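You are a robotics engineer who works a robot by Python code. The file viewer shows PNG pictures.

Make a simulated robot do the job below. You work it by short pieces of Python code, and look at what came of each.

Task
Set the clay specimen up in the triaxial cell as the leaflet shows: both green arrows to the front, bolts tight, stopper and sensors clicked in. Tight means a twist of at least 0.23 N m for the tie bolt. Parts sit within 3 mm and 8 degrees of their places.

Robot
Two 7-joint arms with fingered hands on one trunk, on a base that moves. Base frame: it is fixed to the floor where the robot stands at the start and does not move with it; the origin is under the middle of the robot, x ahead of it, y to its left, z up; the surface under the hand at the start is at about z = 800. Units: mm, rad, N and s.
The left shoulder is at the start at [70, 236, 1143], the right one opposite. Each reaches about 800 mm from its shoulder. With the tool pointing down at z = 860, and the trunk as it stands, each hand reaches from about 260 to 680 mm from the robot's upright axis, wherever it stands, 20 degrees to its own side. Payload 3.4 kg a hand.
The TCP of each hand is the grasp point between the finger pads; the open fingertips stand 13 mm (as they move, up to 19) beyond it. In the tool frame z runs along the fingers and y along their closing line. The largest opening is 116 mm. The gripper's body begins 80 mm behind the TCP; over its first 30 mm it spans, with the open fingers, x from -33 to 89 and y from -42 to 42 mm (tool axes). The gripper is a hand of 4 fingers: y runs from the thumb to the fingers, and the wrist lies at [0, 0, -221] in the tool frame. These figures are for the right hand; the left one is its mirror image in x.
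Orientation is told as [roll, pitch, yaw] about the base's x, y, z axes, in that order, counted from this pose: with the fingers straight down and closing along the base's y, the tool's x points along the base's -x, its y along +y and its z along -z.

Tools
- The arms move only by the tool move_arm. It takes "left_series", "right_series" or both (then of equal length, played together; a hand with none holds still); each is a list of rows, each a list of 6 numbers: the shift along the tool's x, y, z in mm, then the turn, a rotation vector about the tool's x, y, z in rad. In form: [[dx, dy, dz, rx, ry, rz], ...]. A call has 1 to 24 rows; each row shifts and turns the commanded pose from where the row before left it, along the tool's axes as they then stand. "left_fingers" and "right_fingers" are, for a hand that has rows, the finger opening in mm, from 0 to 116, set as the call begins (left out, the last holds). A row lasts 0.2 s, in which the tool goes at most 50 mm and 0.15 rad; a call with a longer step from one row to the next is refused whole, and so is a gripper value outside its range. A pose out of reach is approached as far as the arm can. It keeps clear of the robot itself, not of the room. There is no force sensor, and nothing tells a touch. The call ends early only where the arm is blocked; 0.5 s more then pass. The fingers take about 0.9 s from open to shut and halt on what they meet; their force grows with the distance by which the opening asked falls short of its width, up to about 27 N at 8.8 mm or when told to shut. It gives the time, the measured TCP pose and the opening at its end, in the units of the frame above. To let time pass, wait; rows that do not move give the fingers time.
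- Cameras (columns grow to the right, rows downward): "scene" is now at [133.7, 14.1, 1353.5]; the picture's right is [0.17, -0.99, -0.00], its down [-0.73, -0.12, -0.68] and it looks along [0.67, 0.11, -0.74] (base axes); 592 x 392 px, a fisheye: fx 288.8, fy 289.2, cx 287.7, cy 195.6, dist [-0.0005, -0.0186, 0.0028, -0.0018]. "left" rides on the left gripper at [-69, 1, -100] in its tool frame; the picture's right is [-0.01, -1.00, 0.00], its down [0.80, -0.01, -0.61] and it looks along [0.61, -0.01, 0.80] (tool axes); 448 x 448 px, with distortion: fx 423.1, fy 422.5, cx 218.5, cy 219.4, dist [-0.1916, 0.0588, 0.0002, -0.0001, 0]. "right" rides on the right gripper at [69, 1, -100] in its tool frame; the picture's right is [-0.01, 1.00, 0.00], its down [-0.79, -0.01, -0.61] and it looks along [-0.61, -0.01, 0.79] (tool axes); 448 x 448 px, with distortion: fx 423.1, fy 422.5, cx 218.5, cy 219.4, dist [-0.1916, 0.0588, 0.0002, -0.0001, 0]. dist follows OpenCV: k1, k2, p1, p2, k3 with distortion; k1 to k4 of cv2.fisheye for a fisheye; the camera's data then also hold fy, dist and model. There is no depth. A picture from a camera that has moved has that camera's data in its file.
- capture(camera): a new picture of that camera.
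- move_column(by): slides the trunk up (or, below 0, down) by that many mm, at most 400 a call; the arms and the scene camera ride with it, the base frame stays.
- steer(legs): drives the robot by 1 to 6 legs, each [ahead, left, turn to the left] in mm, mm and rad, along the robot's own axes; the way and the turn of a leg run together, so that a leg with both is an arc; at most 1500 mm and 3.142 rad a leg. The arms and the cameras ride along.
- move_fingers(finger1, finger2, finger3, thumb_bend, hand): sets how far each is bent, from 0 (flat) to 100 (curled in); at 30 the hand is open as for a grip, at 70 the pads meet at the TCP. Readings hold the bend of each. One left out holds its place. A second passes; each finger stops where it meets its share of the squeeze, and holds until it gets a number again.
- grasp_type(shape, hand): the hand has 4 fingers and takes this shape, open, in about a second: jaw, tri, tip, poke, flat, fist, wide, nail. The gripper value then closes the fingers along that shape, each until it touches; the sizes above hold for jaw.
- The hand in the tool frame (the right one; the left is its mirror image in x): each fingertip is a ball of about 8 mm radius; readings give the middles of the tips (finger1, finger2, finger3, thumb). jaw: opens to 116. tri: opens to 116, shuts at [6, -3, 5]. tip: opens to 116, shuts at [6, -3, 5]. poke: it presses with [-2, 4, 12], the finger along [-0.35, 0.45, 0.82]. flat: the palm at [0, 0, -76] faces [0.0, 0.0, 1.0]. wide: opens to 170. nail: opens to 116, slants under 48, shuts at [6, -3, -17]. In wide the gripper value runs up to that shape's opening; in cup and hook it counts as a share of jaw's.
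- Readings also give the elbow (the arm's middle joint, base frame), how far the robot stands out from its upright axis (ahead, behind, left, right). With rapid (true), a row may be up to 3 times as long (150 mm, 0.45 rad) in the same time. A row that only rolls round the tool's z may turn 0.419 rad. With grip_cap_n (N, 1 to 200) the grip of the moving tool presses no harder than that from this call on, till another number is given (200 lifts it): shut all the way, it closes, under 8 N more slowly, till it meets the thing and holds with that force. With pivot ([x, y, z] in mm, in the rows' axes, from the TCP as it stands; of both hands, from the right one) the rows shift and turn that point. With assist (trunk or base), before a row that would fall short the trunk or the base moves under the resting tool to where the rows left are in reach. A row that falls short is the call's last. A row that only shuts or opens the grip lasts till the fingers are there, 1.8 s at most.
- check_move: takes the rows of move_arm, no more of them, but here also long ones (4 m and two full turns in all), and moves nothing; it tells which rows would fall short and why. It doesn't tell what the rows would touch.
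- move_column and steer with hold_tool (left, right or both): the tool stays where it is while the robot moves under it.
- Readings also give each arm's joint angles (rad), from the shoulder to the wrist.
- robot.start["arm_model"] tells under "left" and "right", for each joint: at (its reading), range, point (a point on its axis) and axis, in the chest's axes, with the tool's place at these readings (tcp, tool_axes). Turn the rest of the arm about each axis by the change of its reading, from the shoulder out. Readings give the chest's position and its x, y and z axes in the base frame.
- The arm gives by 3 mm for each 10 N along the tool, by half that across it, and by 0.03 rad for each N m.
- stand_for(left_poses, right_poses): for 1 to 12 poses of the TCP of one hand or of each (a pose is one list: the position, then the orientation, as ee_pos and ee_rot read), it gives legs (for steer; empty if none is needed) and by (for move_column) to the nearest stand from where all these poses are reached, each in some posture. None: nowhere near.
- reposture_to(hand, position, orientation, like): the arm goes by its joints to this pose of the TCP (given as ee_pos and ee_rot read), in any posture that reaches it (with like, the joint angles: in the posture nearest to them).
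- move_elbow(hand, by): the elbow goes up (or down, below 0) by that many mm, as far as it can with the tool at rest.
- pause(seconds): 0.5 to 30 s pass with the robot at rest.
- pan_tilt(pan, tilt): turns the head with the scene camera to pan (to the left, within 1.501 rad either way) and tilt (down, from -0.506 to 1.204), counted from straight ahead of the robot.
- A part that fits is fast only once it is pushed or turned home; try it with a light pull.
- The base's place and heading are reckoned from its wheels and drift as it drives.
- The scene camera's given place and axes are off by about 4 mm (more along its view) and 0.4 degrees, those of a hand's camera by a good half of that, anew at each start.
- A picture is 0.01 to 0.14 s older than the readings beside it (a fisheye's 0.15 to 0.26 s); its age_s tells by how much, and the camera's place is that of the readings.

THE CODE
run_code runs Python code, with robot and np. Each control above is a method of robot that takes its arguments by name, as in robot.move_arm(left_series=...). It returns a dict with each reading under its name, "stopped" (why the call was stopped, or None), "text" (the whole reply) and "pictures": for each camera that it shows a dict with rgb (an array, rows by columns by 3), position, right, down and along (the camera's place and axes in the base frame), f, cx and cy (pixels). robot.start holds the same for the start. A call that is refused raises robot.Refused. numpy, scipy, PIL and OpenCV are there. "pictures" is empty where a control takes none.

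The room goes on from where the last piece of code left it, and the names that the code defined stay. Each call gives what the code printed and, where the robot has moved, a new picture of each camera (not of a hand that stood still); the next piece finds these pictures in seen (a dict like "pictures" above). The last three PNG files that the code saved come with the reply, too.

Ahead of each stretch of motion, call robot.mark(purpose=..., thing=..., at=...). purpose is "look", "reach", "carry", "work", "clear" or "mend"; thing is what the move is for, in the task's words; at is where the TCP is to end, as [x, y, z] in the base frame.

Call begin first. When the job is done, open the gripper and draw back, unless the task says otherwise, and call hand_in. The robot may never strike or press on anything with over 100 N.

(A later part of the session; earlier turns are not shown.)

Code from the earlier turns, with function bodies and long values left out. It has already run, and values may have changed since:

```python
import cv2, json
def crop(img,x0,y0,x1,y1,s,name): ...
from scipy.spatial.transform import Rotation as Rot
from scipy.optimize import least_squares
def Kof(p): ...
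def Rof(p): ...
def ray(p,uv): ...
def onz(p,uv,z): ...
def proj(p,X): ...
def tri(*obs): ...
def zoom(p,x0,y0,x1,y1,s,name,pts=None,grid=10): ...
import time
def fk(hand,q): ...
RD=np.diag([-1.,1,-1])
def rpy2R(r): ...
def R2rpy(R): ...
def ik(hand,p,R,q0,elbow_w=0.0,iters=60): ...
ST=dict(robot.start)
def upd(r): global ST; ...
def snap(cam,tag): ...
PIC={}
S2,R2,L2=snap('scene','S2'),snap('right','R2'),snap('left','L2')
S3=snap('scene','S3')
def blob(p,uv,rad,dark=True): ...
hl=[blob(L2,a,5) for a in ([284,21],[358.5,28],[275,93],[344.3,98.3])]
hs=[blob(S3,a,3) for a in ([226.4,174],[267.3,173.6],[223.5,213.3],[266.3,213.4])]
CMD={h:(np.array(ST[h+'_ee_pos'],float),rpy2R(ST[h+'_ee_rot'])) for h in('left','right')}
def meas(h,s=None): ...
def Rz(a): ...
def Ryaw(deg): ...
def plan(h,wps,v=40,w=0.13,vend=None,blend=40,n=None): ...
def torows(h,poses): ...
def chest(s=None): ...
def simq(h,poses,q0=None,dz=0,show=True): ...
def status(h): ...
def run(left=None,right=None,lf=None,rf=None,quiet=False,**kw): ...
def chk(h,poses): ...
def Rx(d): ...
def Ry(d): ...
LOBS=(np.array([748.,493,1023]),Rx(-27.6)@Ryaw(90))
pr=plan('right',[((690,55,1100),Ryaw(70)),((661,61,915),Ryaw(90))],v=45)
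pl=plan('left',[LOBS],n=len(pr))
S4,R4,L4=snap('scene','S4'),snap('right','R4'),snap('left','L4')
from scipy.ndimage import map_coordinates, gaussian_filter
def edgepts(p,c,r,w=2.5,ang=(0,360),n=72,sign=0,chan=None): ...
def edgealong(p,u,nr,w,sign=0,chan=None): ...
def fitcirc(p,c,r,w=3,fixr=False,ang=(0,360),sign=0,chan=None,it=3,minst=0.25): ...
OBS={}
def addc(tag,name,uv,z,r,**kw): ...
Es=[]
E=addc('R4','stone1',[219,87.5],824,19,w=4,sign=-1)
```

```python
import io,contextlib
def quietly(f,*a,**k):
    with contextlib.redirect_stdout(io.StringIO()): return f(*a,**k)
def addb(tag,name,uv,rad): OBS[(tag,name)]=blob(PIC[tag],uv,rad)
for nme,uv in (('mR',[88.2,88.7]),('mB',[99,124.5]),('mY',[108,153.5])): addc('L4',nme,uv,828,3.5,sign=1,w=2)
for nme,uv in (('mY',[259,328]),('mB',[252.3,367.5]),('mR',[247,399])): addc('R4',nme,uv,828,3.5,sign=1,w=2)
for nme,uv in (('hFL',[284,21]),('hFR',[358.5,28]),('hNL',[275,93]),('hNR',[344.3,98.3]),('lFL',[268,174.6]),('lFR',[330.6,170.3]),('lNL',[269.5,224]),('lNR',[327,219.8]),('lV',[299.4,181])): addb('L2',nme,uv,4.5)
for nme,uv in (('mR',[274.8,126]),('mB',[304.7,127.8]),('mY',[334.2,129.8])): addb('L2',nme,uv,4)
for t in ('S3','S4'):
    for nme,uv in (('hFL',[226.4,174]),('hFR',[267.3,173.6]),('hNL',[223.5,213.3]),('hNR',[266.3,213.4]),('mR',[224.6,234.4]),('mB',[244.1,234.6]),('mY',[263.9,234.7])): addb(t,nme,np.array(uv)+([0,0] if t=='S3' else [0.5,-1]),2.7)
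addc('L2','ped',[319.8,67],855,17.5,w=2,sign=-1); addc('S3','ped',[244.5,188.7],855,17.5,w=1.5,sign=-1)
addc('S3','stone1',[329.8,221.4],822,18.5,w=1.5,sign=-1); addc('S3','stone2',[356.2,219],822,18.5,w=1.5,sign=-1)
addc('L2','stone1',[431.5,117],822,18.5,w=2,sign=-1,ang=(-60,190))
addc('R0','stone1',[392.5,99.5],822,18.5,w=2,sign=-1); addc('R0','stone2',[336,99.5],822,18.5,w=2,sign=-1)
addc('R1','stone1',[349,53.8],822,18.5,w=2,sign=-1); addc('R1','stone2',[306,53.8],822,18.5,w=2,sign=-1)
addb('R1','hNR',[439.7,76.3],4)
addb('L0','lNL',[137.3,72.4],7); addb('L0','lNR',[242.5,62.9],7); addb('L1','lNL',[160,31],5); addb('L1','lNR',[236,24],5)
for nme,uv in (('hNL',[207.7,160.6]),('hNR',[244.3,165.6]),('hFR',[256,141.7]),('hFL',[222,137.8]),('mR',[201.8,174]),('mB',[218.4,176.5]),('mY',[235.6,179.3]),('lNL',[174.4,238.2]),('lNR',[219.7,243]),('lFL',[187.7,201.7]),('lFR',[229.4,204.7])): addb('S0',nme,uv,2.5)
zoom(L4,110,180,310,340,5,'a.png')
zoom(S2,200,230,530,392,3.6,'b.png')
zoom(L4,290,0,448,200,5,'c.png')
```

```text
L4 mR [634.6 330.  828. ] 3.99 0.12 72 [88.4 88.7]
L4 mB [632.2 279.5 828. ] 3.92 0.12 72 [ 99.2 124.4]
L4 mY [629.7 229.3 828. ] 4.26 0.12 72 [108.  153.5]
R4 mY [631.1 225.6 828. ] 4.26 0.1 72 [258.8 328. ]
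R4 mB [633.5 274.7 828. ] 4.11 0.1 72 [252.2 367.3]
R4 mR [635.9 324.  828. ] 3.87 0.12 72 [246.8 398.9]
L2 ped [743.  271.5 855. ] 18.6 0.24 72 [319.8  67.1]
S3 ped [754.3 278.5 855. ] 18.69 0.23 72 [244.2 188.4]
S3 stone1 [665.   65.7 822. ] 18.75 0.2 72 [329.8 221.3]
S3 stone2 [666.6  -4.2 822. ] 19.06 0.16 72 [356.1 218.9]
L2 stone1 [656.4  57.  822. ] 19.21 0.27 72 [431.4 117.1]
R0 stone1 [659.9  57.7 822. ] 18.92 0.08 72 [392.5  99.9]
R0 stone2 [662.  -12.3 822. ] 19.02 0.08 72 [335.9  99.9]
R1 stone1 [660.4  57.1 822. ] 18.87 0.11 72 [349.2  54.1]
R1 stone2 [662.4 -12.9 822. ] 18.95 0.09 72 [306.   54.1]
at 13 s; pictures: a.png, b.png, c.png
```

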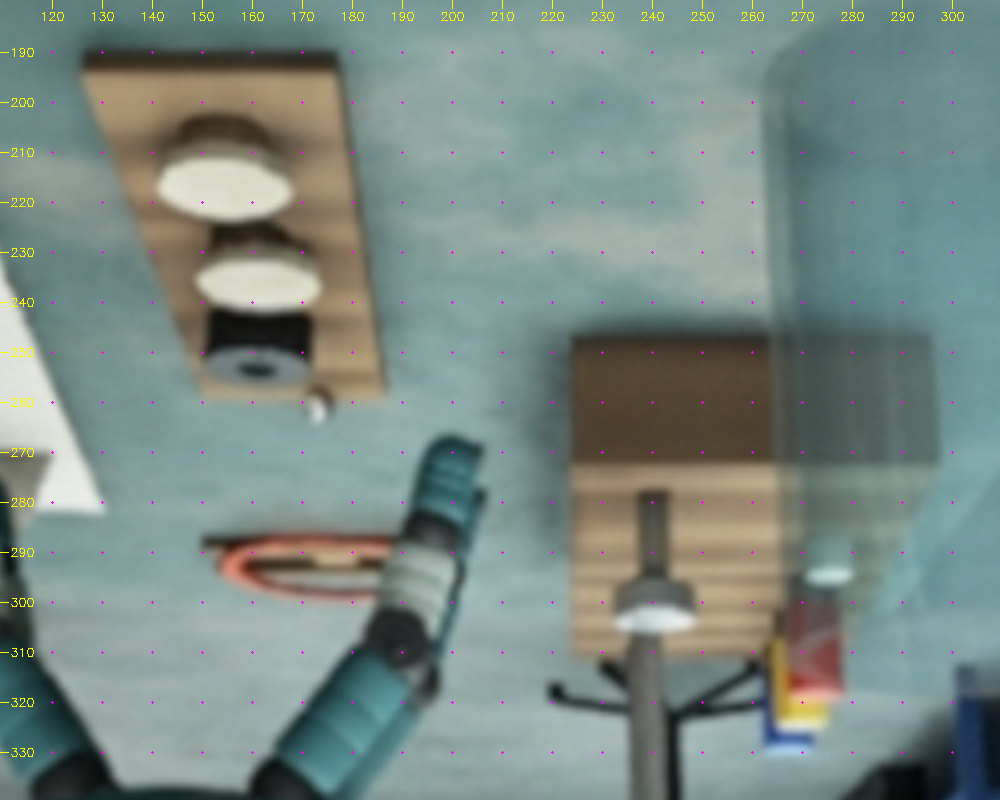

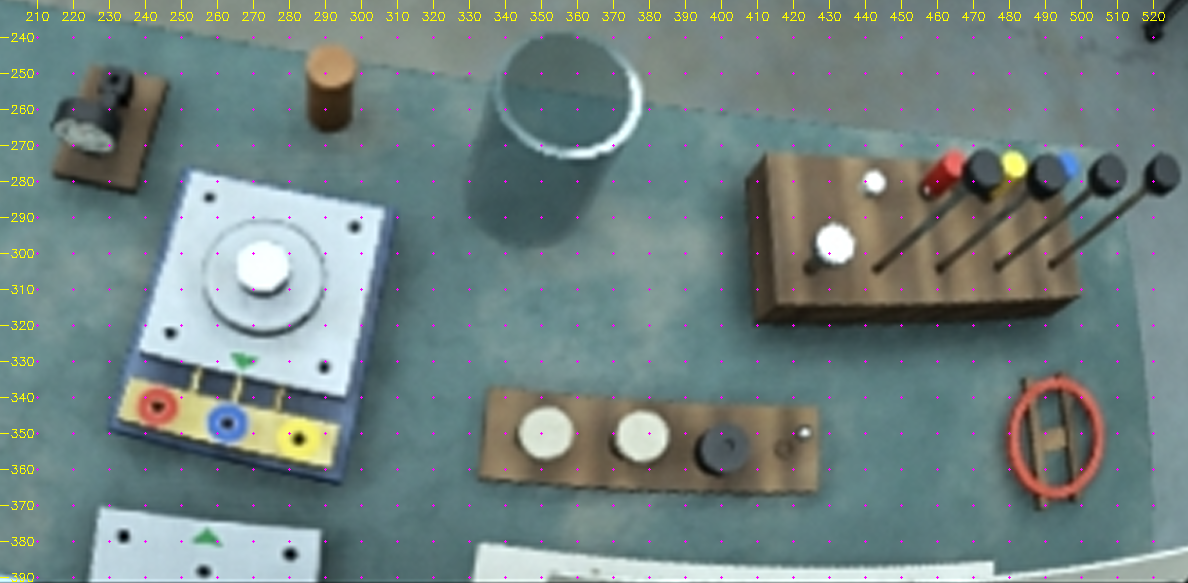

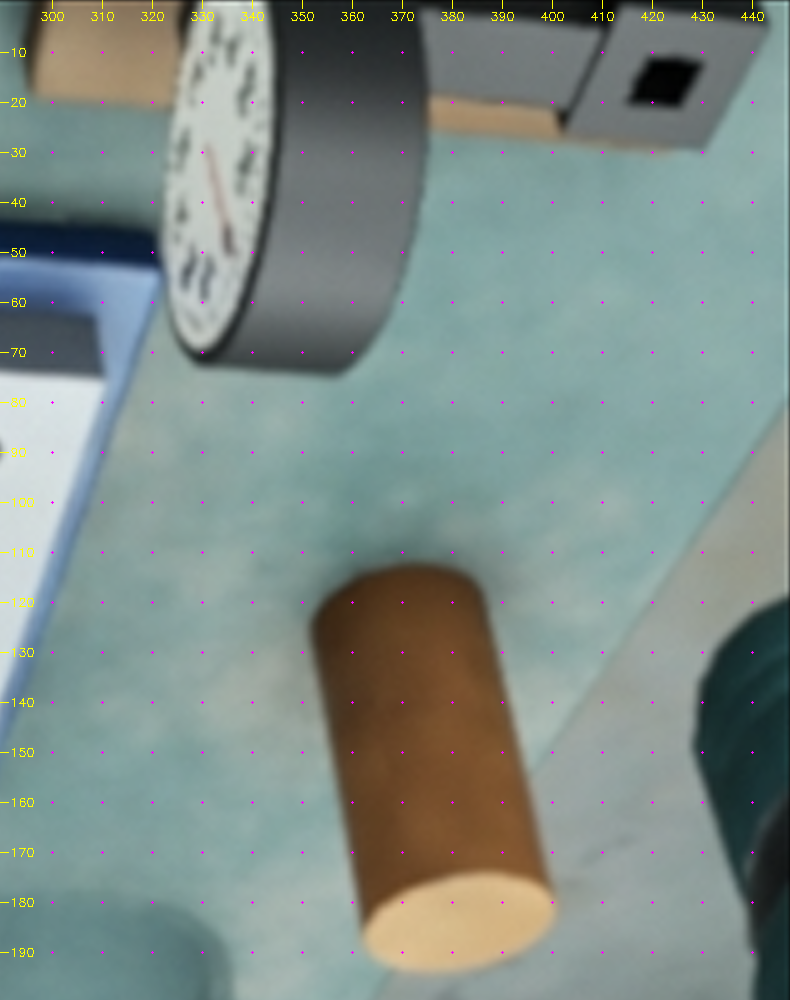

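```python
addc('L4','stone1',[154.5,217.2],822,19,w=2,sign=-1); addc('L4','stone2',[161.2,236.5],822,19,w=2,sign=-1)
for nme,uv in (('hFL',[257.7,284.4]),('hFR',[298,292.6]),('hNL',[246.8,322]),('hNR',[289.6,331.6]),('mR',[243.4,342.7]),('mB',[262.8,347.2]),('mY',[282.6,351.6]),('lFL',[233.9,378.5]),('lFR',[280.2,383.6]),('lV',[256.1,388.3])): addb('S2',nme,uv,2.7)
addc('S2','stone1',[351.2,349.8],822,19,w=1.5,sign=-1); addc('S2','stone2',[377.8,350.8],822,19,w=1.5,sign=-1)
STAND={'S0':0,'R0':0,'L0':0,'S1':0,'R1':0,'L1':0}; CURST=1
CAL={c:np.zeros(6) for c in('left','right','scene')}; PN={}; SO={}; PT={}
def corr(p,cal=None,pn=None,so=None):
    """picture with corrected pose"""
    cal=CAL[p['cam']] if cal is None else cal; pn=PN.get(p['tag'],np.zeros(6)) if pn is None else pn
    R=Rof(p); o=np.array(p['position'],float)+R@cal[:3]+pn[:3]; R=Rot.from_rotvec(pn[3:]).as_matrix()@R@Rot.from_rotvec(cal[3:]).as_matrix()
    k=STAND.get(p['tag'],CURST)
    if k!=CURST:
        so=SO.get(k,np.zeros(3)) if so is None else so; Z=Rz(so[2]); o=Z@(o-[357,186,0])+[357+so[0],186+so[1],0]; R=Z@R
    q=dict(p); q.update(position=o,right=R[:,0],down=R[:,1],along=R[:,2]); return q
def C_(tag): return corr(PIC[tag])
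# cell base: x,y,z,yaw,half spacing ; lid the same
GEO={'base':np.array([743,272,827,-0.05,55.]),'lid':np.array([495,273,833,0.09,55.])}
def geopts(G):
    o={}
    for k,pre in (('base','h'),('lid','l')):
        g=G[k]; Z=Rz(g[3]); a=G['base'][4]
        for n,(sx,sy) in {'FL':(1,1),'FR':(1,-1),'NL':(-1,1),'NR':(-1,-1)}.items(): o[pre+n]=g[:3]+Z@[sx*a,sy*a,0]
    return o
EXTRA=[]
def ba(verbose=True):
    global PT
    tags=sorted({t for t,n in OBS}); gp=geopts(GEO)
    names=sorted({n for t,n in OBS if n not in gp and sum(1 for a,b in OBS if b==n)>=2})
    for n in names:
        if n not in PT: PT[n]=tri(*[(C_(t),uv) for (t,m),uv in OBS.items() if m==n])[0]
    stands=sorted({STAND.get(t,CURST) for t in tags}-{CURST})
    x0=np.concatenate([CAL[c] for c in('left','right','scene')]+[GEO['base'],GEO['lid']]+[SO.get(k,np.zeros(3)) for k in stands]+[PT[n] for n in names]+[PN.get(t,np.zeros(6)) for t in tags])
    by={t:[(n,uv) for (a,n),uv in OBS.items() if a==t and (n in names or n in gp)] for t in tags}
    def unpack(x):
        cal={c:x[6*i:6*i+6] for i,c in enumerate(('left','right','scene'))}; G={'base':x[18:23],'lid':x[23:28]}; i=28
        so={k:x[i+3*j:i+3*j+3] for j,k in enumerate(stands)}; i+=3*len(stands)
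        pt={n:x[i+3*j:i+3*j+3] for j,n in enumerate(names)}; i+=3*len(names); pt.update(geopts(G))
        pn={t:x[i+6*j:i+6*j+6] for j,t in enumerate(tags)}
        return cal,G,so,pt,pn
    cache={}
    def f(x,det=False):
        cal,G,so,pt,pn=unpack(x); res=[];D={}
        for t in tags:
            if not by[t]: continue
            p=PIC[t]; X=np.array([pt[n] for n,_ in by[t]]); s_=so.get(STAND.get(t,CURST),np.zeros(3))
            key=np.r_[cal[p['cam']],pn[t],s_,X.ravel()].tobytes()
            if key not in cache: cache[key]=np.atleast_2d(proj(corr(p,cal[p['cam']],pn[t],s_),X))-np.array([uv for _,uv in by[t]])
            e=cache[key]; D[t]=e; res.append(e.ravel()/0.25)
        for c in cal: s=(2.5,0.004) if c=='scene' else (1.5,0.0025); res+= [cal[c][:3]/s[0],cal[c][3:]/s[1]]
        for t in tags: res+=[pn[t][:3]/0.4,pn[t][3:]/0.0012]
        for k in so: res.append(so[k]/[5,5,0.01])
        res.append([G['lid'][4]-55]); res.append((pt['ped'][:2]-G['base'][:2])/0.15)
        for ex in EXTRA: res.append(np.atleast_1d(ex(cal,G,pt,pn)))
        return D if det else np.concatenate(res)
    s=least_squares(f,x0,loss='soft_l1',f_scale=2,x_scale='jac',max_nfev=30)
    cal,G,so,pt,pn=unpack(s.x); CAL.update(cal); GEO.update(G); SO.update(so); PT.update(pt); PN.update(pn)
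    if verbose:
        sd=np.sqrt(np.diag(np.linalg.inv(s.jac.T@s.jac)))
        for i,c in enumerate(cal): print(c,np.round(cal[c][:3],2).tolist(),np.round(cal[c][3:]*1000,1),'sd',sd[6*i:6*i+3],sd[6*i+3:6*i+6]*1000)
        print({k:np.round(v,3).tolist() for k,v in G.items()},'sd',sd[18:21],{k:np.round(v,4).tolist() for k,v in so.items()})
        print({n:pt[n].round(1).tolist() for n in names})
        D=f(s.x,True); print('cost',round(s.cost,1),'n',len(s.fun)-len(s.x))
        for t in D:
            w=np.argmax(np.linalg.norm(D[t],axis=1)); print('  ',t,'rms %.2f'%np.sqrt((D[t]**2).mean()),'worst',by[t][w][0],D[t][w],'pn',pn[t][:3],pn[t][3:]*1000)
t0=time.time(); ba(); print(time.time()-t0)
```

```text
L4 stone1 [656.6  57.9 822. ] 19.56 0.37 72 [154.1 217.4]
L4 stone2 [658.8 -12.5 822. ] 19.45 0.38 72 [161.4 236.5]
S2 stone1 [664.7  67.3 822. ] 18.85 0.17 72 [351.3 349.7]
S2 stone2 [666.5  -2.7 822. ] 18.99 0.18 72 [378.  350.6]
left [-0.5, -1.15, 2.7] [ 1.7 -1.   0.7] sd [0.8 1.  1.1] [1.4 1.5 1.4]
right [0.73, 0.33, -0.72] [0.2 2.7 1.4] sd [0.8 1.  0.9] [1.5 1.7 1.4]
scene [1.71, 5.83, -4.85] [-5.   5.7 -2.7] sd [1.7 1.6 1.5] [2.1 2.3 1.7]
{'base': [743.645, 273.734, 825.891, -0.05, 56.069], 'lid': [485.918, 272.144, 819.969, 0.09, 55.0]} sd [0.6 0.6 1.1] {0: [-4.5874, -1.6076, -0.0031]}
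{'lV': [523.3, 275.6, 819.5], 'mB': [631.7, 279.1, 825.9], 'mR': [634.1, 329.1, 825.9], 'mY': [629.2, 229.2, 826.0], 'ped': [743.7, 273.8, 854.8], 'stone1': [655.9, 59.1, 819.8], 'stone2': [657.8, -11.4, 819.6]}
cost 24.1 n 136
   L0 rms 0.09 worst lNL [0.1 0. ] pn [ 0.1 -0.1 -0.1] [-0.6 -0.4  0.3]
   L1 rms 0.04 worst lNL [ 0.  -0.1] pn [ 0.1  0.  -0. ] [ 0.2 -0.3 -0.1]
   L2 rms 0.06 worst stone1 [0.  0.2] pn [-0.1  0.1  0. ] [ 0.3  0.6 -0.5]
   L4 rms 0.14 worst ped [0.  0.5] pn [-0.  -0.1 -0. ] [ 0.3  0.1 -0. ]
   R0 rms 0.02 worst stone2 [ 0. -0.] pn [-0.  0.  0.] [0.1 0.1 0. ]
   R1 rms 0.07 worst stone1 [ 0.1 -0. ] pn [-0.   0.1 -0. ] [0.4 0.  0.1]
   R4 rms 0.09 worst ped [ 0.  -0.2] pn [0.1 0.  0.1] [ 0.1  0.1 -0. ]
   S0 rms 0.09 worst lFL [-0.2  0.1] pn [-0.1 -0.  -0.1] [-0.3  1.2 -0. ]
   S2 rms 0.09 worst hFL [0.1 0.3] pn [ 0.2  0.  -0. ] [ 0.2 -1.   0. ]
   S3 rms 0.13 worst hFR [ 0.  -0.3] pn [0.  0.  0.2] [-0.1 -0.7  0.1]
   S4 rms 0.10 worst mB [0.  0.2] pn [-0.2 -0.1  0. ] [-0.3  1.  -0.1]
4.918459892272949
at 13 s; pictures: none, as the robot has not moved
```

```python
def go(h,*wps,f=None,v=40,w=0.13,blend=40,n=None,**kw):
    wps=[(a,None) if not isinstance(a[0],(tuple,list,np.ndarray)) else a for a in wps]
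    ps=plan(h,wps,v=v,w=w,blend=blend,n=n)
    return run(**{h:ps,h[0]+'f':f},**kw)
OFF={h:np.zeros(3) for h in CMD}
def off(h): return meas(h)[0]-CMD[h][0]
o=off('right')
robot.mark(purpose='reach',thing='porous stone',at=[656,59,827])
go('right',np.array([655.9,59.1,850])-o,f=58,v=22)
R5,L5=snap('right','R5'),snap('left','L5')
```

```text
right t 14.4 pos [657.1  57.8 850.1] rpy [0.002, 0.004, 1.568] off [-1.4 -1.3  0.3] [-0.004, 0.002, -0.003] gap 56.9 
   q [1.246, 0.614, -2.183, 1.958, -2.215, 0.997, 1.623] elbow [644.3, -191.9, 1250.9] chest [361.0, 189.1, 1343.0] 
   tips [[18.4, 35.8, 5.1], [-18.8, 36.1, 5.4], [-18.9, -35.3, 5.9], [19.5, -36.4, 5.5]] [50.0, 50.0, 50.0, 50.0]
at 14 s; pictures: scene, right
```

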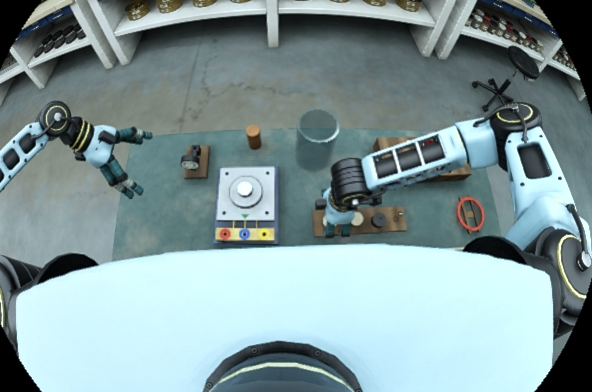

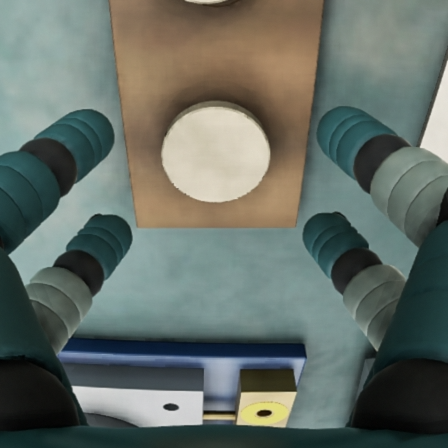

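```python
print(ST['right_shape'])
def mounts(h):
    A=[];B=[];F=[]
    for t,p in PIC.items():
        if p['cam']!=h: continue
        e,R=meas(h,p['st']); A.append(R.T@(p['position']-e)); B.append(R.T@Rof(p))
        c,C=chest(p['st']); pp,RR,_,_=fk(h,p['st'][h+'_joint angles']); F.append(c+C@pp-e)
    return np.array(A),Rot.from_matrix(np.array(B)),np.array(F)
for h in ('left','right'):
    A,B,F=mounts(h); print(h,A,(B.mean().inv()*B).as_rotvec()*1000,B.mean().as_matrix().T.round(4).tolist(),'fk',F)
TC={'right':(np.array([69.3,0.6,-100.2]),mounts('right')[1].mean().as_matrix()),'left':(np.array([-69.3,0.6,-100.2]),mounts('left')[1].mean().as_matrix())}
def toolcam(p):
    """the picture with the camera placed in its hand's tool frame"""
    h=p['cam']; o,R=TC[h]; cal=CAL[h]; o=o+R@cal[:3]; R=R@Rot.from_rotvec(cal[3:]).as_matrix()
    q=dict(p); q.update(position=o,right=R[:,0],down=R[:,1],along=R[:,2]); return q
def sphere_outline(p,c,r,n=40):
    c=np.array(c,float); d=c-p['position']; D=np.linalg.norm(d); d/=D; a=np.cross(d,p['right']); a/=np.linalg.norm(a); b=np.cross(d,a)
    th=np.linspace(0,2*np.pi,n,endpoint=False); k=np.sqrt(1-(r/D)**2)
    return proj(p,c-d*r*r/D+r*k*(np.cos(th)[:,None]*a+np.sin(th)[:,None]*b))
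E=addc('R5','stone1',[216,154],819.8,19,w=4,sign=-1)
addc('R5','hNR',[171,407],826,4,sign=1); addc('R5','mY',[264,413],826,4,sign=1)
pts=np.vstack([sphere_outline(toolcam(R5),t,8) for t in ST['right_fingertips']]+[E])
zoom(R5,50,80,390,280,3.5,'a.png',pts=pts,grid=20)
```

```text
tri
left [[ -69.6    1.2 -101.1]
 [ -70.1   -0.  -100.4]
 [ -69.9   -0.8  -98.9]
 [ -71.3    1.1  -98.6]
 [ -71.3    1.2  -98.6]] [[ 0.4 -0.7  1.1]
 [-1.1 -0.8 -0.6]
 [ 0.5 -0.9 -0.8]
 [ 0.1  1.1  0.1]
 [ 0.1  1.3  0.1]] [[-0.0081, -1.0, -0.0002], [0.7947, -0.0063, -0.607], [0.6069, -0.0051, 0.7947]] fk [[-4.  -0.   2.3]
 [-2.5 -0.7  2.2]
 [-4.2 -1.4  2.5]
 [-3.8  1.7  1. ]
 [-2.4  0.3  0.5]]
right [[  69.5   -0.8 -100. ]
 [  69.9    0.3 -101. ]
 [  70.2   -1.  -101.8]
 [  72.     1.1  -97.6]
 [  71.     2.9 -100.6]] [[-2.2  0.1 -0.6]
 [ 1.7 -0.4  1.9]
 [ 3.  -0.3 -2.3]
 [-1.1  0.6  1.2]
 [-1.5 -0.  -0.2]] [[-0.0078, 1.0, -0.0015], [-0.7943, -0.0071, -0.6075], [-0.6075, -0.0036, 0.7943]] fk [[-3.2 -0.7  0.7]
 [-3.7  0.6  2. ]
 [-5.7 -1.4  2.7]
 [-4.  -1.8  0.7]
 [-2.2 -0.6  0.9]]
R5 stone1 [655.7  59.5 819.8] 19.08 0.05 71 [215.3 157.2]
R5 hNR [684.8 222.4 826. ] 4.53 0.06 72 [170.6 406.8]
R5 mY [628.7 231.  826. ] 4.39 0.11 72 [263.8 412.8]
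at 14 s; pictures: a.png
```

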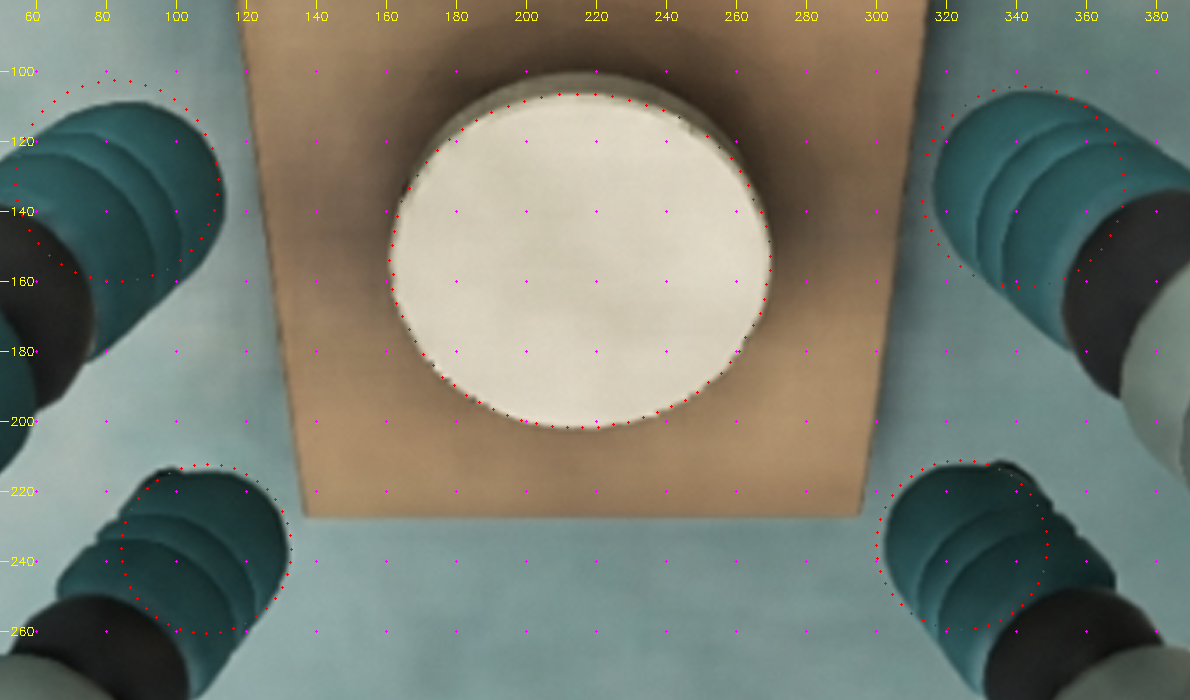

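```python
TC['right']=(np.array([69.4,0.7,-100.2]),TC['right'][1]); TC['left']=(np.array([-69.4,0.7,-100.0]),TC['left'][1])
def handpose(p):
    o,Rt=TC[p['cam']]; R=Rof(p)@Rt.T; return np.array(p['position'])-R@o,R
def tipedges(p,c,r,ang):
    O=sphere_outline(p,c,r,n=90); cen=proj(p,c); nr=O-cen; a=np.degrees(np.arctan2(nr[:,1],nr[:,0]))
    m=((a-ang[0])%360)<((ang[1]-ang[0])%360); nr=nr/np.linalg.norm(nr,axis=1)[:,None]
    return edgealong(p,O[m],nr[m],5,sign=1)[0]
q=toolcam(R5); nom=np.array([[19,36,5],[-19,36,5],[-19,-36,5],[19,-36,5]],float)
TE=[tipedges(q,nom[i],7.6,a) for i,a in enumerate([(130,290),(130,270),(-90,50),(-110,50)])]
def ftip(x):
    res=[]
    for i in range(4):
        c=np.array([np.sign(nom[i,0])*x[4]+x[0],np.sign(nom[i,1])*x[3]+x[1],5+x[2]])-q['position']; d=ray(q,TE[i]); res.append(np.linalg.norm(np.cross(d,c),axis=1)-x[5])
    return np.r_[np.concatenate(res)/0.1,(x[3]-36)/0.3,(x[4]-19)/0.3]
s=least_squares(ftip,[0,0,0,36,19,7.6],loss='soft_l1'); print(np.round(s.x,2).tolist(),np.abs(s.fun).mean())
ba()
hp,hR=handpose(R5); print('hand',hp,R2rpy(hR).round(4).tolist(),'cmd',CMD['right'][0],'stone in tool',hR.T@(PT['stone1']-hp))
print('R4 hand',handpose(R4)[0],'L4 hand',handpose(L4)[0])
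```

```text
[0.41, 0.64, -0.67, 35.66, 18.31, 7.69] 1.1829533461248736
left [-0.56, -0.91, 2.68] [ 1.6 -1.1  0.8] sd [0.8 1.  1.1] [1.4 1.5 1.4]
right [0.2, 0.3, -0.31] [1.  3.3 2.4] sd [0.8 1.  0.9] [1.5 1.7 1.4]
scene [1.58, 5.69, -4.99] [-5.2  5.9 -2.4] sd [1.7 1.6 1.4] [2.1 2.3 1.7]
{'base': [743.424, 273.737, 826.204, -0.05, 56.05], 'lid': [485.778, 272.219, 820.39, 0.09, 55.0]} sd [0.6 0.6 1. ] {0: [-4.5564, -1.4902, -0.0028]}
{'lV': [523.2, 275.6, 819.9], 'mB': [631.5, 279.1, 826.2], 'mR': [633.9, 329.2, 826.2], 'mY': [629.0, 229.2, 826.3], 'ped': [743.4, 273.8, 854.9], 'stone1': [655.6, 59.1, 820.1], 'stone2': [657.5, -11.3, 819.9]}
cost 29.1 n 142
   L0 rms 0.08 worst lNL [0.1 0. ] pn [ 0.1 -0.2 -0.1] [-0.7 -0.3  0.4]
   L1 rms 0.04 worst lNL [ 0.  -0.1] pn [ 0.1  0.  -0. ] [ 0.1 -0.3 -0.1]
   L2 rms 0.06 worst ped [-0.1 -0.1] pn [-0.1  0.1  0. ] [ 0.3  0.7 -0.5]
   L4 rms 0.12 worst ped [0.  0.4] pn [-0.1 -0.1 -0. ] [ 0.3  0.3 -0.2]
   R0 rms 0.02 worst stone2 [ 0. -0.] pn [-0.   0.1  0. ] [0.3 0.1 0.1]
   R1 rms 0.06 worst stone1 [ 0.1 -0. ] pn [ 0.   0.1 -0. ] [0.4 0.  0.1]
   R4 rms 0.11 worst hNL [-0.   0.2] pn [-0.4 -0.1  0.5] [1.1 0.7 0.4]
   R5 rms 0.06 worst hNR [-0.  -0.1] pn [ 0.6  0.1 -0.5] [-1.2 -0.5 -0.6]
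   S0 rms 0.09 worst lFL [-0.2  0.1] pn [-0.1 -0.  -0.1] [-0.3  1.1 -0.1]
   S2 rms 0.09 worst hFL [0.1 0.3] pn [ 0.2  0.  -0. ] [ 0.2 -1.   0. ]
   S3 rms 0.13 worst hFR [ 0.  -0.3] pn [0.  0.  0.2] [-0.  -0.6  0.1]
   S4 rms 0.11 worst mB [0.  0.2] pn [-0.2 -0.1  0. ] [-0.3  1.  -0.1]
hand [654.9  56.3 850.6] [0.0018, 0.0025, 1.5682] cmd [658.5  59.1 849.8] stone in tool [-2.9 -0.8 30.5]
R4 hand [657.9  58.5 912.7] L4 hand [ 746.8  493.7 1023. ]
at 14 s; pictures: none, as the robot has not moved
```

```python
def fitcircR(p,c,r,**kw):
    """horizontal circle of known radius -> 3D centre (scale from the radius)"""
    c=np.array(c,float); rr=r
    for k in range(2):
        c,rr,e,E=fitcirc(p,c,r,**kw); o=np.array(p['position']); c=o+(c-o)*r/rr
    return c,e,E
q=toolcam(R5); c,e,E=fitcircR(q,onz(q,OBS[('R5','stone1')],30.3),19.0,sign=-1); print(c,e)
print(fitcirc(q,onz(q,OBS[('R5','stone1')],30.3),19.0,sign=-1)[:3])
# thickness of the stone from its lower rim
for z in (34,35,36,37,38): print(z,fitcirc(q,[c[0],c[1],z],19.0,w=2,fixr=True,ang=(-50,50),sign=-1,it=1)[:3:2])
# board height from its corners in two views
print(tri((C_('R4'),[156.5,154.2]),(C_('R5'),[137,227.5]),(C_('L4'),[177.5,193.8])),tri((C_('R4'),[281.5,154]),(C_('R5'),[296,227]),(C_('L4'),[126,194])))
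```

```text
[-2.8 -0.1 29.8] 0.04523636910058215
(array([-3.1, -0.1, 30.3]), np.float64(19.073937588216655), 0.04542874988401735)
34 (array([-2.4, -0. , 34. ]), 0.029008900369337454)
35 (array([-2.7, -0. , 35. ]), 0.025090143565593692)
36 (array([-3.1, -0. , 36. ]), 0.019605134987358497)
37 (array([-3.5, -0. , 37. ]), 0.022477618673690358)
38 (array([-3.7, -0.1, 38. ]), 0.029717373793619828)
(array([691.1, 101.7, 805.2]), [0.5, 0.3, 0.7]) (array([621.2, 102. , 806. ]), [0.4, 0.4, 0.8])
at 14 s; pictures: none, as the robot has not moved
```

```python
def rel(h,d,rv=(0,0,0)):
    p,R=CMD[h]; return (p+R@np.array(d,float),R@Rot.from_rotvec(rv).as_matrix())
def grip(h,f,cap=None,n=1,quiet=False):
    kw={} if cap is None else {'grip_cap_n':cap}
    return run(**{h:[CMD[h]]*n,h[0]+'f':f},quiet=quiet,**kw)
run(right=[rel('right',[-2.2,-0.3,12]),rel('right',[-3.2,-0.5,22]),rel('right',[-3.2,-0.5,28.5])],quiet=True)
grip('right',0,cap=8)
R6,L6=snap('right','R6'),snap('left','L6')
zoom(L6,110,180,230,290,7,'a.png')
```

```text
right t 17.8 pos [656.   59.8 821.4] rpy [0.002, 0.003, 1.568] off [-3.  -2.5  0.1] [-0.003, 0.002, -0.003] gap 17.9 
   q [1.175, 0.567, -2.183, 1.859, -2.246, 0.953, 1.618] elbow [643.4, -176.1, 1235.8] chest [360.9, 189.2, 1343.0] 
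   tips [[19.2, 15.7, 4.1], [-18.9, 16.6, 3.2], [-19.7, -15.3, 3.9], [19.4, -14.6, 4.0]] [65.0, 65.0, 65.0, 64.0]
at 19 s; pictures: scene, right, a.png
```

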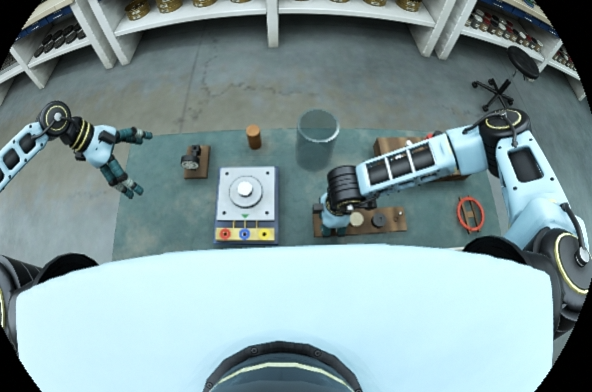

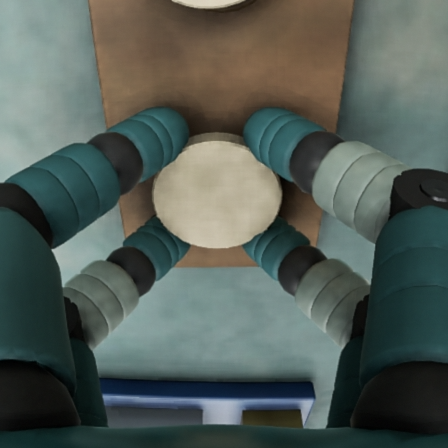

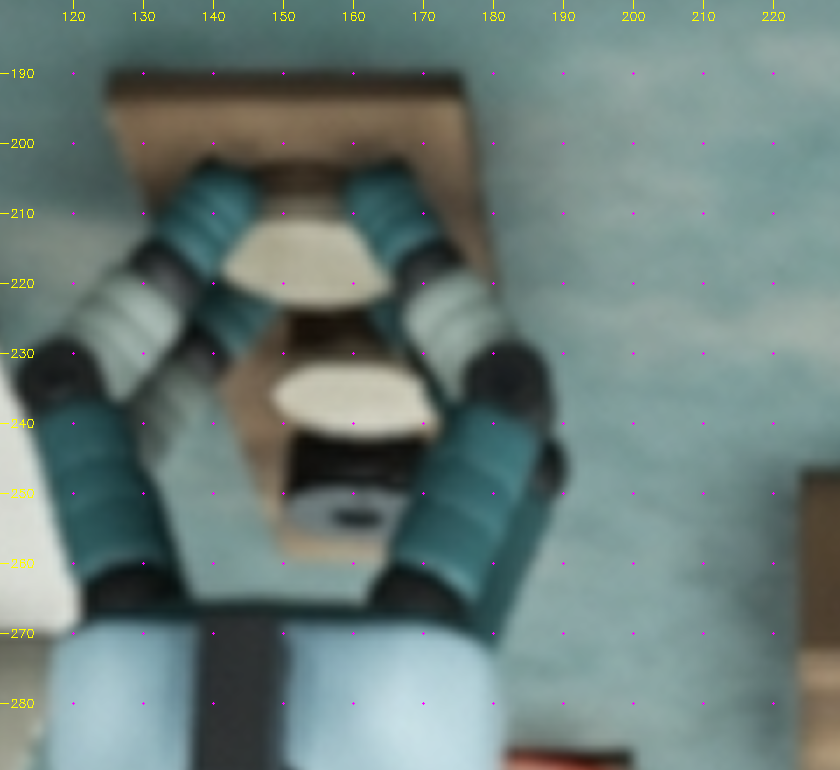

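```python
OFF['right']=np.array([-3.0,-2.0,0.1])
PED=PT['ped'].copy()
robot.mark(purpose='carry',thing='porous stone',at=[743,274,863])
p0=CMD['right'][0]
ps=plan('right',[(p0+[0,0,14],None)],v=8); run(right=ps+[ (a,b) for a,b in (lambda:( CMD.__setitem__('tmp',ps[-1]), plan('tmp',[(p0+[0,0,75],None),(np.r_[PED[:2],905]-OFF['right'],None),(np.r_[PED[:2],877]-OFF['right'],None)],v=38,blend=28))[1])()])
S7,R7,L7=snap('scene','S7'),snap('right','R7'),snap('left','L7')
zoom(L7,130,80,300,230,6,'a.png'); zoom(R7,100,60,340,300,4,'b.png')
```

```text
right t 22.7 pos [743.2 274.9 877.2] rpy [0.002, -0.002, 1.569] off [-3.2 -0.9  0.3] [0.002, 0.002, -0.002] gap 18.1 
   q [1.176, -0.106, -1.923, 1.187, -1.848, 1.152, 1.415] elbow [673.8, 6.5, 1230.8] chest [361.9, 190.0, 1342.5] 
   tips [[19.2, 15.7, 4.1], [-18.5, 14.7, 3.9], [-19.7, -15.3, 3.9], [19.4, -14.6, 4.0]] [66.0, 66.0, 65.0, 64.0]
at 23 s; pictures: scene, right, a.png, b.png
```

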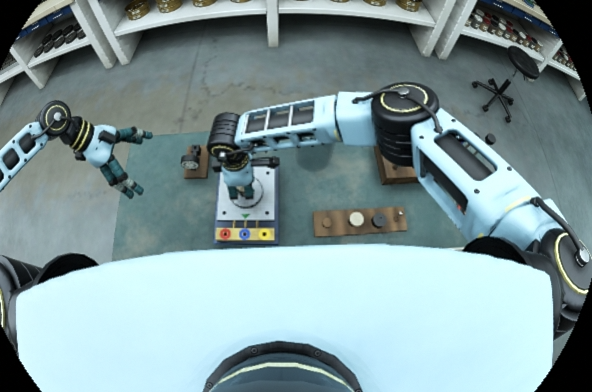

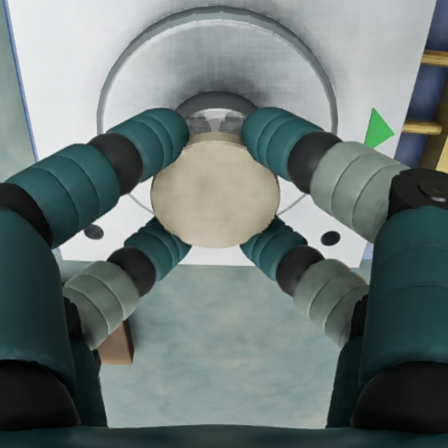

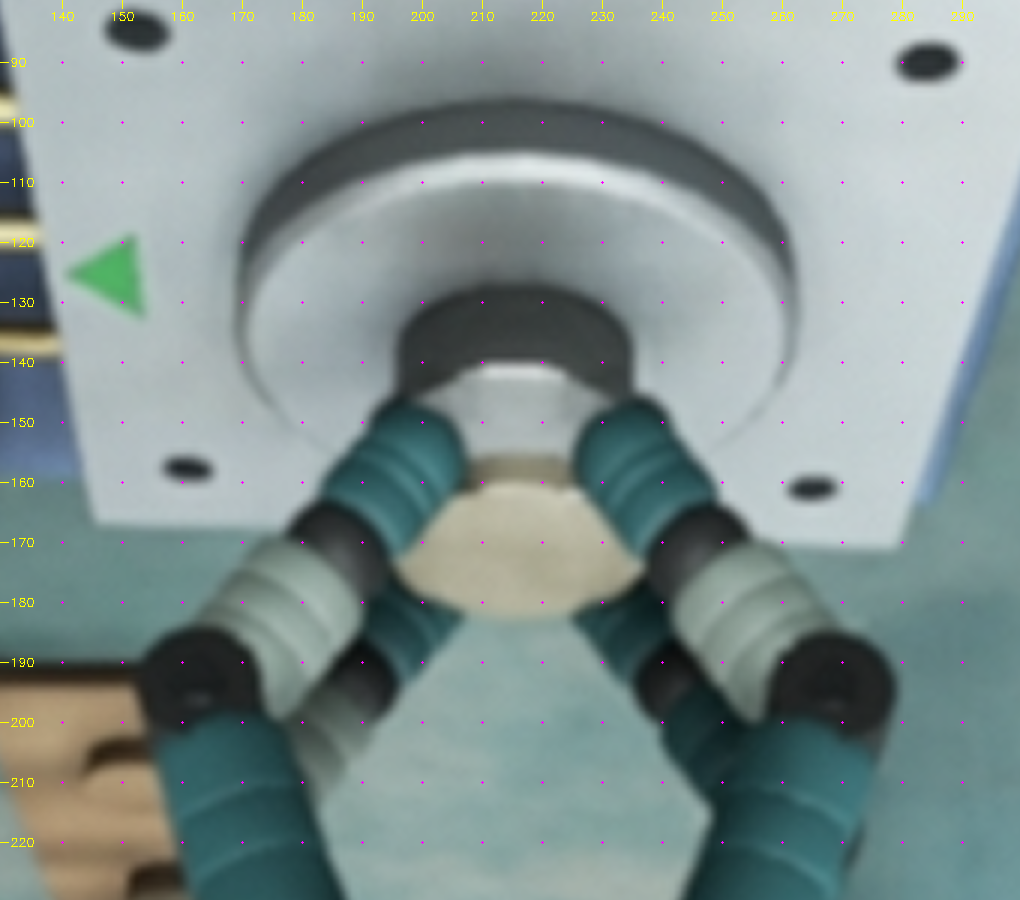

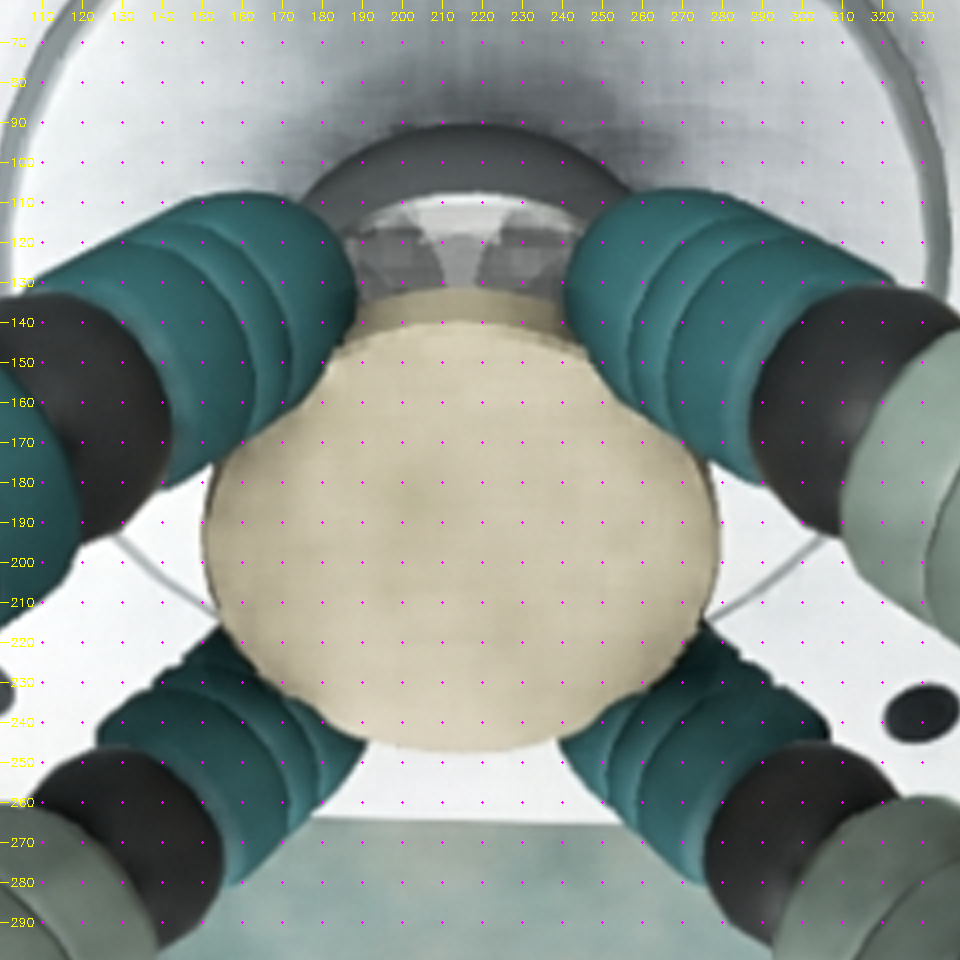

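```python
g=GEO['base']; ZB=Rz(g[3]); 
def b2w(x): g=GEO['base']; return np.array(x,float)@Rz(g[3]).T+g[:3]
def w2b(x): g=GEO['base']; return (np.array(x,float)-g[:3])@Rz(g[3])
print('corners',w2b(onz(C_('L4'),[[127.3,67.5],[310.3,75.2],[145.5,166.8],[279.6,171]],g[2])),w2b(onz(C_('R4'),[[207,303.8],[203.5,412.5]],g[2])))
# spigot
c,r_,e,E1=fitcirc(C_('L4'),g[:3],45,w=3,ang=(20,160),sign=1); print('spigot foot L',w2b(c),r_,e)
c,r_,e,E2=fitcirc(C_('R4'),g[:3],45,w=3,ang=(-170,-20),sign=1); print('spigot foot R',w2b(c),r_,e)
for z in (7,8,9,10):
    print(z,w2b(fitcirc(C_('L4'),g[:3]+[0,0,z],45,w=2,fixr=True,ang=(30,150),sign=-1)[0]),w2b(fitcirc(C_('R4'),g[:3]+[0,0,z],45,w=3,fixr=True,ang=(-150,-30),sign=-1)[0]))
for z in (28,29,30):
    print(z,w2b(fitcirc(C_('L4'),g[:3]+[0,0,z],19,w=2,fixr=True,ang=(20,160),sign=-1)[0]),w2b(fitcirc(C_('R4'),g[:3]+[0,0,z],19,w=3,fixr=True,ang=(-160,-20),sign=-1)[0]))
print(fitcirc(C_('L4'),g[:3]+[0,0,29],19,w=2,ang=(0,180),sign=-1)[:3],fitcirc(C_('R4'),g[:3]+[0,0,29],19,w=2,ang=(-180,0),sign=-1)[:3],fitcirc(C_('L2'),g[:3]+[0,0,29],19,w=2,sign=-1)[:3])
```

```text
corners [[-75.   75.6   0. ]
 [ 74.4  75.4   0. ]
 [-74.4 -75.3   0. ]
 [ 75.8 -75.5   0. ]] [[-74.9 -75.1   0. ]
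 [-74.8  75.7   0. ]]
spigot foot L [-0.1  0.4  0. ] 44.19242220229553 0.07146300202247247
spigot foot R [-0.3 -0.8  0. ] 44.15465790268114 0.08315632720945487
numpy/_core/fromnumeric.py:3860: RuntimeWarning: Mean of empty slice.
  return _methods._mean(a, axis=axis, dtype=dtype,
numpy/_core/_methods.py:144: RuntimeWarning: invalid value encountered in scalar divide
  ret = ret.dtype.type(ret / rcount)
Traceback (most recent call last):
  File "code23", line 10, in <module>
    print(z,w2b(fitcirc(C_('L4'),g[:3]+[0,0,z],45,w=2,fixr=True,ang=(30,150),sign=-1)[0]),w2b(fitcirc(C_('R4'),g[:3]+[0,0,z],45,w=3,fixr=True,ang=(-150,-30),sign=-1)[0]))
                ~~~~~~~^^^^^^^^^^^^^^^^^^^^^^^^^^^^^^^^^^^^^^^^^^^^^^^^^^^^^^^^^^^^^^
  File "code14", line 31, in fitcirc
    X=onz(p,E,c[2])[:,:2]
      ~~~^^^^^^^^^^
  File "code2", line 18, in onz
    d=ray(p,uv); o=np.array(p['position'],float)
  File "code2", line 14, in ray
    n=cv2.undistortPointsIter(uv,Kof(p),np.array(p['dist'],float),None,None,(3,100,1e-9)).reshape(-1,2)
      ~~~~~~~~~~~~~~~~~~~~~~~^^^^^^^^^^^^^^^^^^^^^^^^^^^^^^^^^^^^^^^^^^^^^^^^^^^^^^^^^^^^
cv2.error: OpenCV(4.12.0) /io/opencv/modules/calib3d/src/undistort.dispatch.cpp:347: error: (-215:Assertion failed) CV_IS_MAT(_src) && CV_IS_MAT(_dst) && (_src->rows == 1 || _src->cols == 1) && (_dst->rows == 1 || _dst->cols == 1) && _src->cols + _src->rows - 1 == _dst->rows + _dst->cols - 1 && (CV_MAT_TYPE(_src->type) == CV_32FC2 || CV_MAT_TYPE(_src->type) == CV_64FC2) && (CV_MAT_TYPE(_dst->type) == CV_32FC2 || CV_MAT_TYPE(_dst->type) == CV_64FC2) in function 'cvUndistortPointsInternal'
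at 23 s; pictures: none, as the robot has not moved
```

```python
import warnings; warnings.filterwarnings('ignore')
for t,uv in (('L4',[215,105.3]),('L4',[215,140.2]),('R4',[104,383.2])):
    print(t,[(z,round(float(np.linalg.norm(w2b(onz(C_(t),uv,g[2]+z))[:2])),1)) for z in ((7,8,9,10) if uv[1]<110 else (27,28,29,30))])
def circ3(c,r,ang=(0,360),n=48,sign=0):
    th=np.radians(np.linspace(ang[0],ang[1],n,endpoint=False)); e=np.c_[np.cos(th),np.sin(th),0*th]
    return (np.array(c,float)+r*e, np.c_[-np.sin(th),np.cos(th),0*th], e, sign)
def line3(a,b,out,n=24,sign=0):
    a,b=np.array(a,float),np.array(b,float); t=np.linspace(0.04,0.96,n)[:,None]; d=(b-a)/np.linalg.norm(b-a)
    return (a+(b-a)*t,np.tile(d,(n,1)),np.tile(np.array(out,float),(n,1)),sign)
def fingermask(p):
    hsv=cv2.cvtColor(p['rgb'],cv2.COLOR_RGB2HSV); return hsv
def match(p,curves,w,minst=1.5):
    X=[];U=[];N=[]
    for P3,T3,O3,sign in curves:
        ok=((P3-p['position'])@p['along'])>20
        if ok.sum()<2: continue
        P3,T3,O3=P3[ok],T3[ok],O3[ok]
        u=proj(p,P3); tt=proj(p,P3+0.2*T3)-u; o=proj(p,P3+0.2*O3)-u
        nr=np.c_[tt[:,1],-tt[:,0]]; nr/=np.linalg.norm(nr,axis=1)[:,None]; nr*=np.sign((nr*o).sum(1))[:,None]
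        for i in range(len(u)):
            e,s=edgealong(p,u[i:i+1],nr[i:i+1],w,sign)
            if len(e) and s[0]>minst: X.append(P3[i]);U.append(e[0]);N.append(nr[i])
    return np.array(X),np.array(U),np.array(N)
def locate(tag,curves,ws=(6,3,1.5),sp=0.9,sr=0.002,show=None,init=None):
    p=PIC[tag]; x=np.zeros(6) if init is None else init
    for w in ws:
        X,U,N=match(corr(p,pn=x),curves,w)
        f=lambda x: np.r_[((proj(corr(p,pn=x),X)-U)*N).sum(1)/(0.15*w+0.2),x[:3]/sp,x[3:]/sr]
        s=least_squares(f,x,loss='cauchy',f_scale=1.0); x=s.x
    PN[tag]=x; e=((proj(C_(tag),X)-U)*N).sum(1); inl=abs(e)<0.6
    print(tag,'located: pn',x[:3].round(2).tolist(),x[3:]*1000,'inliers',inl.sum(),'/',len(e),'rms %.2f'%np.sqrt((e[inl]**2).mean()))
    if show: zoom(p,0,0,448,448,2.4,show,pts=U[inl],grid=0)
    return C_(tag)
def basecurves(cam,holes=True,spigot=True,ped=False,edges=True,man=True):
    g=GEO['base']; a=g[4]; Z=Rz(g[3]); cv=[]; v=np.array(cam)-g[:3]; az=np.degrees(np.arctan2(v[1],v[0]))
    if holes: cv+=[circ3(b2w([sx*a,sy*a,0]),4.2,n=16,sign=1) for sx in(1,-1) for sy in(1,-1)]
    if man: cv+=[circ3(PT[n],4.1,n=12,sign=1) for n in('mR','mB','mY')]
    if spigot: cv.append(circ3(g[:3],44.5,(az-55,az+55),n=24,sign=1))
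    if ped: cv.append(circ3(g[:3]+[0,0,28.8],19,(az-70,az+70),n=20,sign=-1))
    if edges:
        h=75.2
        for k in range(4):
            Q=Rz(k*np.pi/2); cv.append(line3(b2w(Q@[h,-h,0]),b2w(Q@[h,h,0]),Z@Q@[1,0,0],sign=-1))
    return cv
r7=locate('R7',basecurves(R7['position'],ped=True),show='a.png'); l7=locate('L7',basecurves(L7['position'],ped=True),show='b.png')
cR,e,E=fitcircR(r7,onz(r7,[214.5,192],875),19.0,sign=0,w=4); print('stone by right',w2b(cR),e)
cL,_,e,E2=fitcirc(l7,onz(l7,[216.5,171.5],875),19.0,sign=0,w=2,fixr=True); print(cL,e)
X,res=tri((r7,proj(r7,cR)),(l7,proj(l7,cL))); print('stone top',X,res,X-GEO['base'][:3])
zoom(R7,130,110,300,270,5,'c.png',pts=E)
```

```text
L4 [(7, 39.9), (8, 41.0), (9, 42.2), (10, 43.4)]
L4 [(27, 15.7), (28, 17.1), (29, 18.5), (30, 19.9)]
R4 [(27, 16.0), (28, 17.7), (29, 19.5), (30, 21.2)]
R7 located: pn [1.65, 0.31, 1.39] [-3.7  1.6 -0.4] inliers 67 / 90 rms 0.25
L7 located: pn [0.19, -0.41, 0.24] [ 1.2  1.  -0.7] inliers 210 / 216 rms 0.20
stone by right [ 0.7 -4.1 56.4] 0.23395840396299583
[744.2 271.  875. ] 0.3644771175651833
stone top [744.1 273.7 876.6] [0.1, 0.1] [ 0.7 -0.1 50.4]
at 23 s; pictures: a.png, b.png, c.png
```

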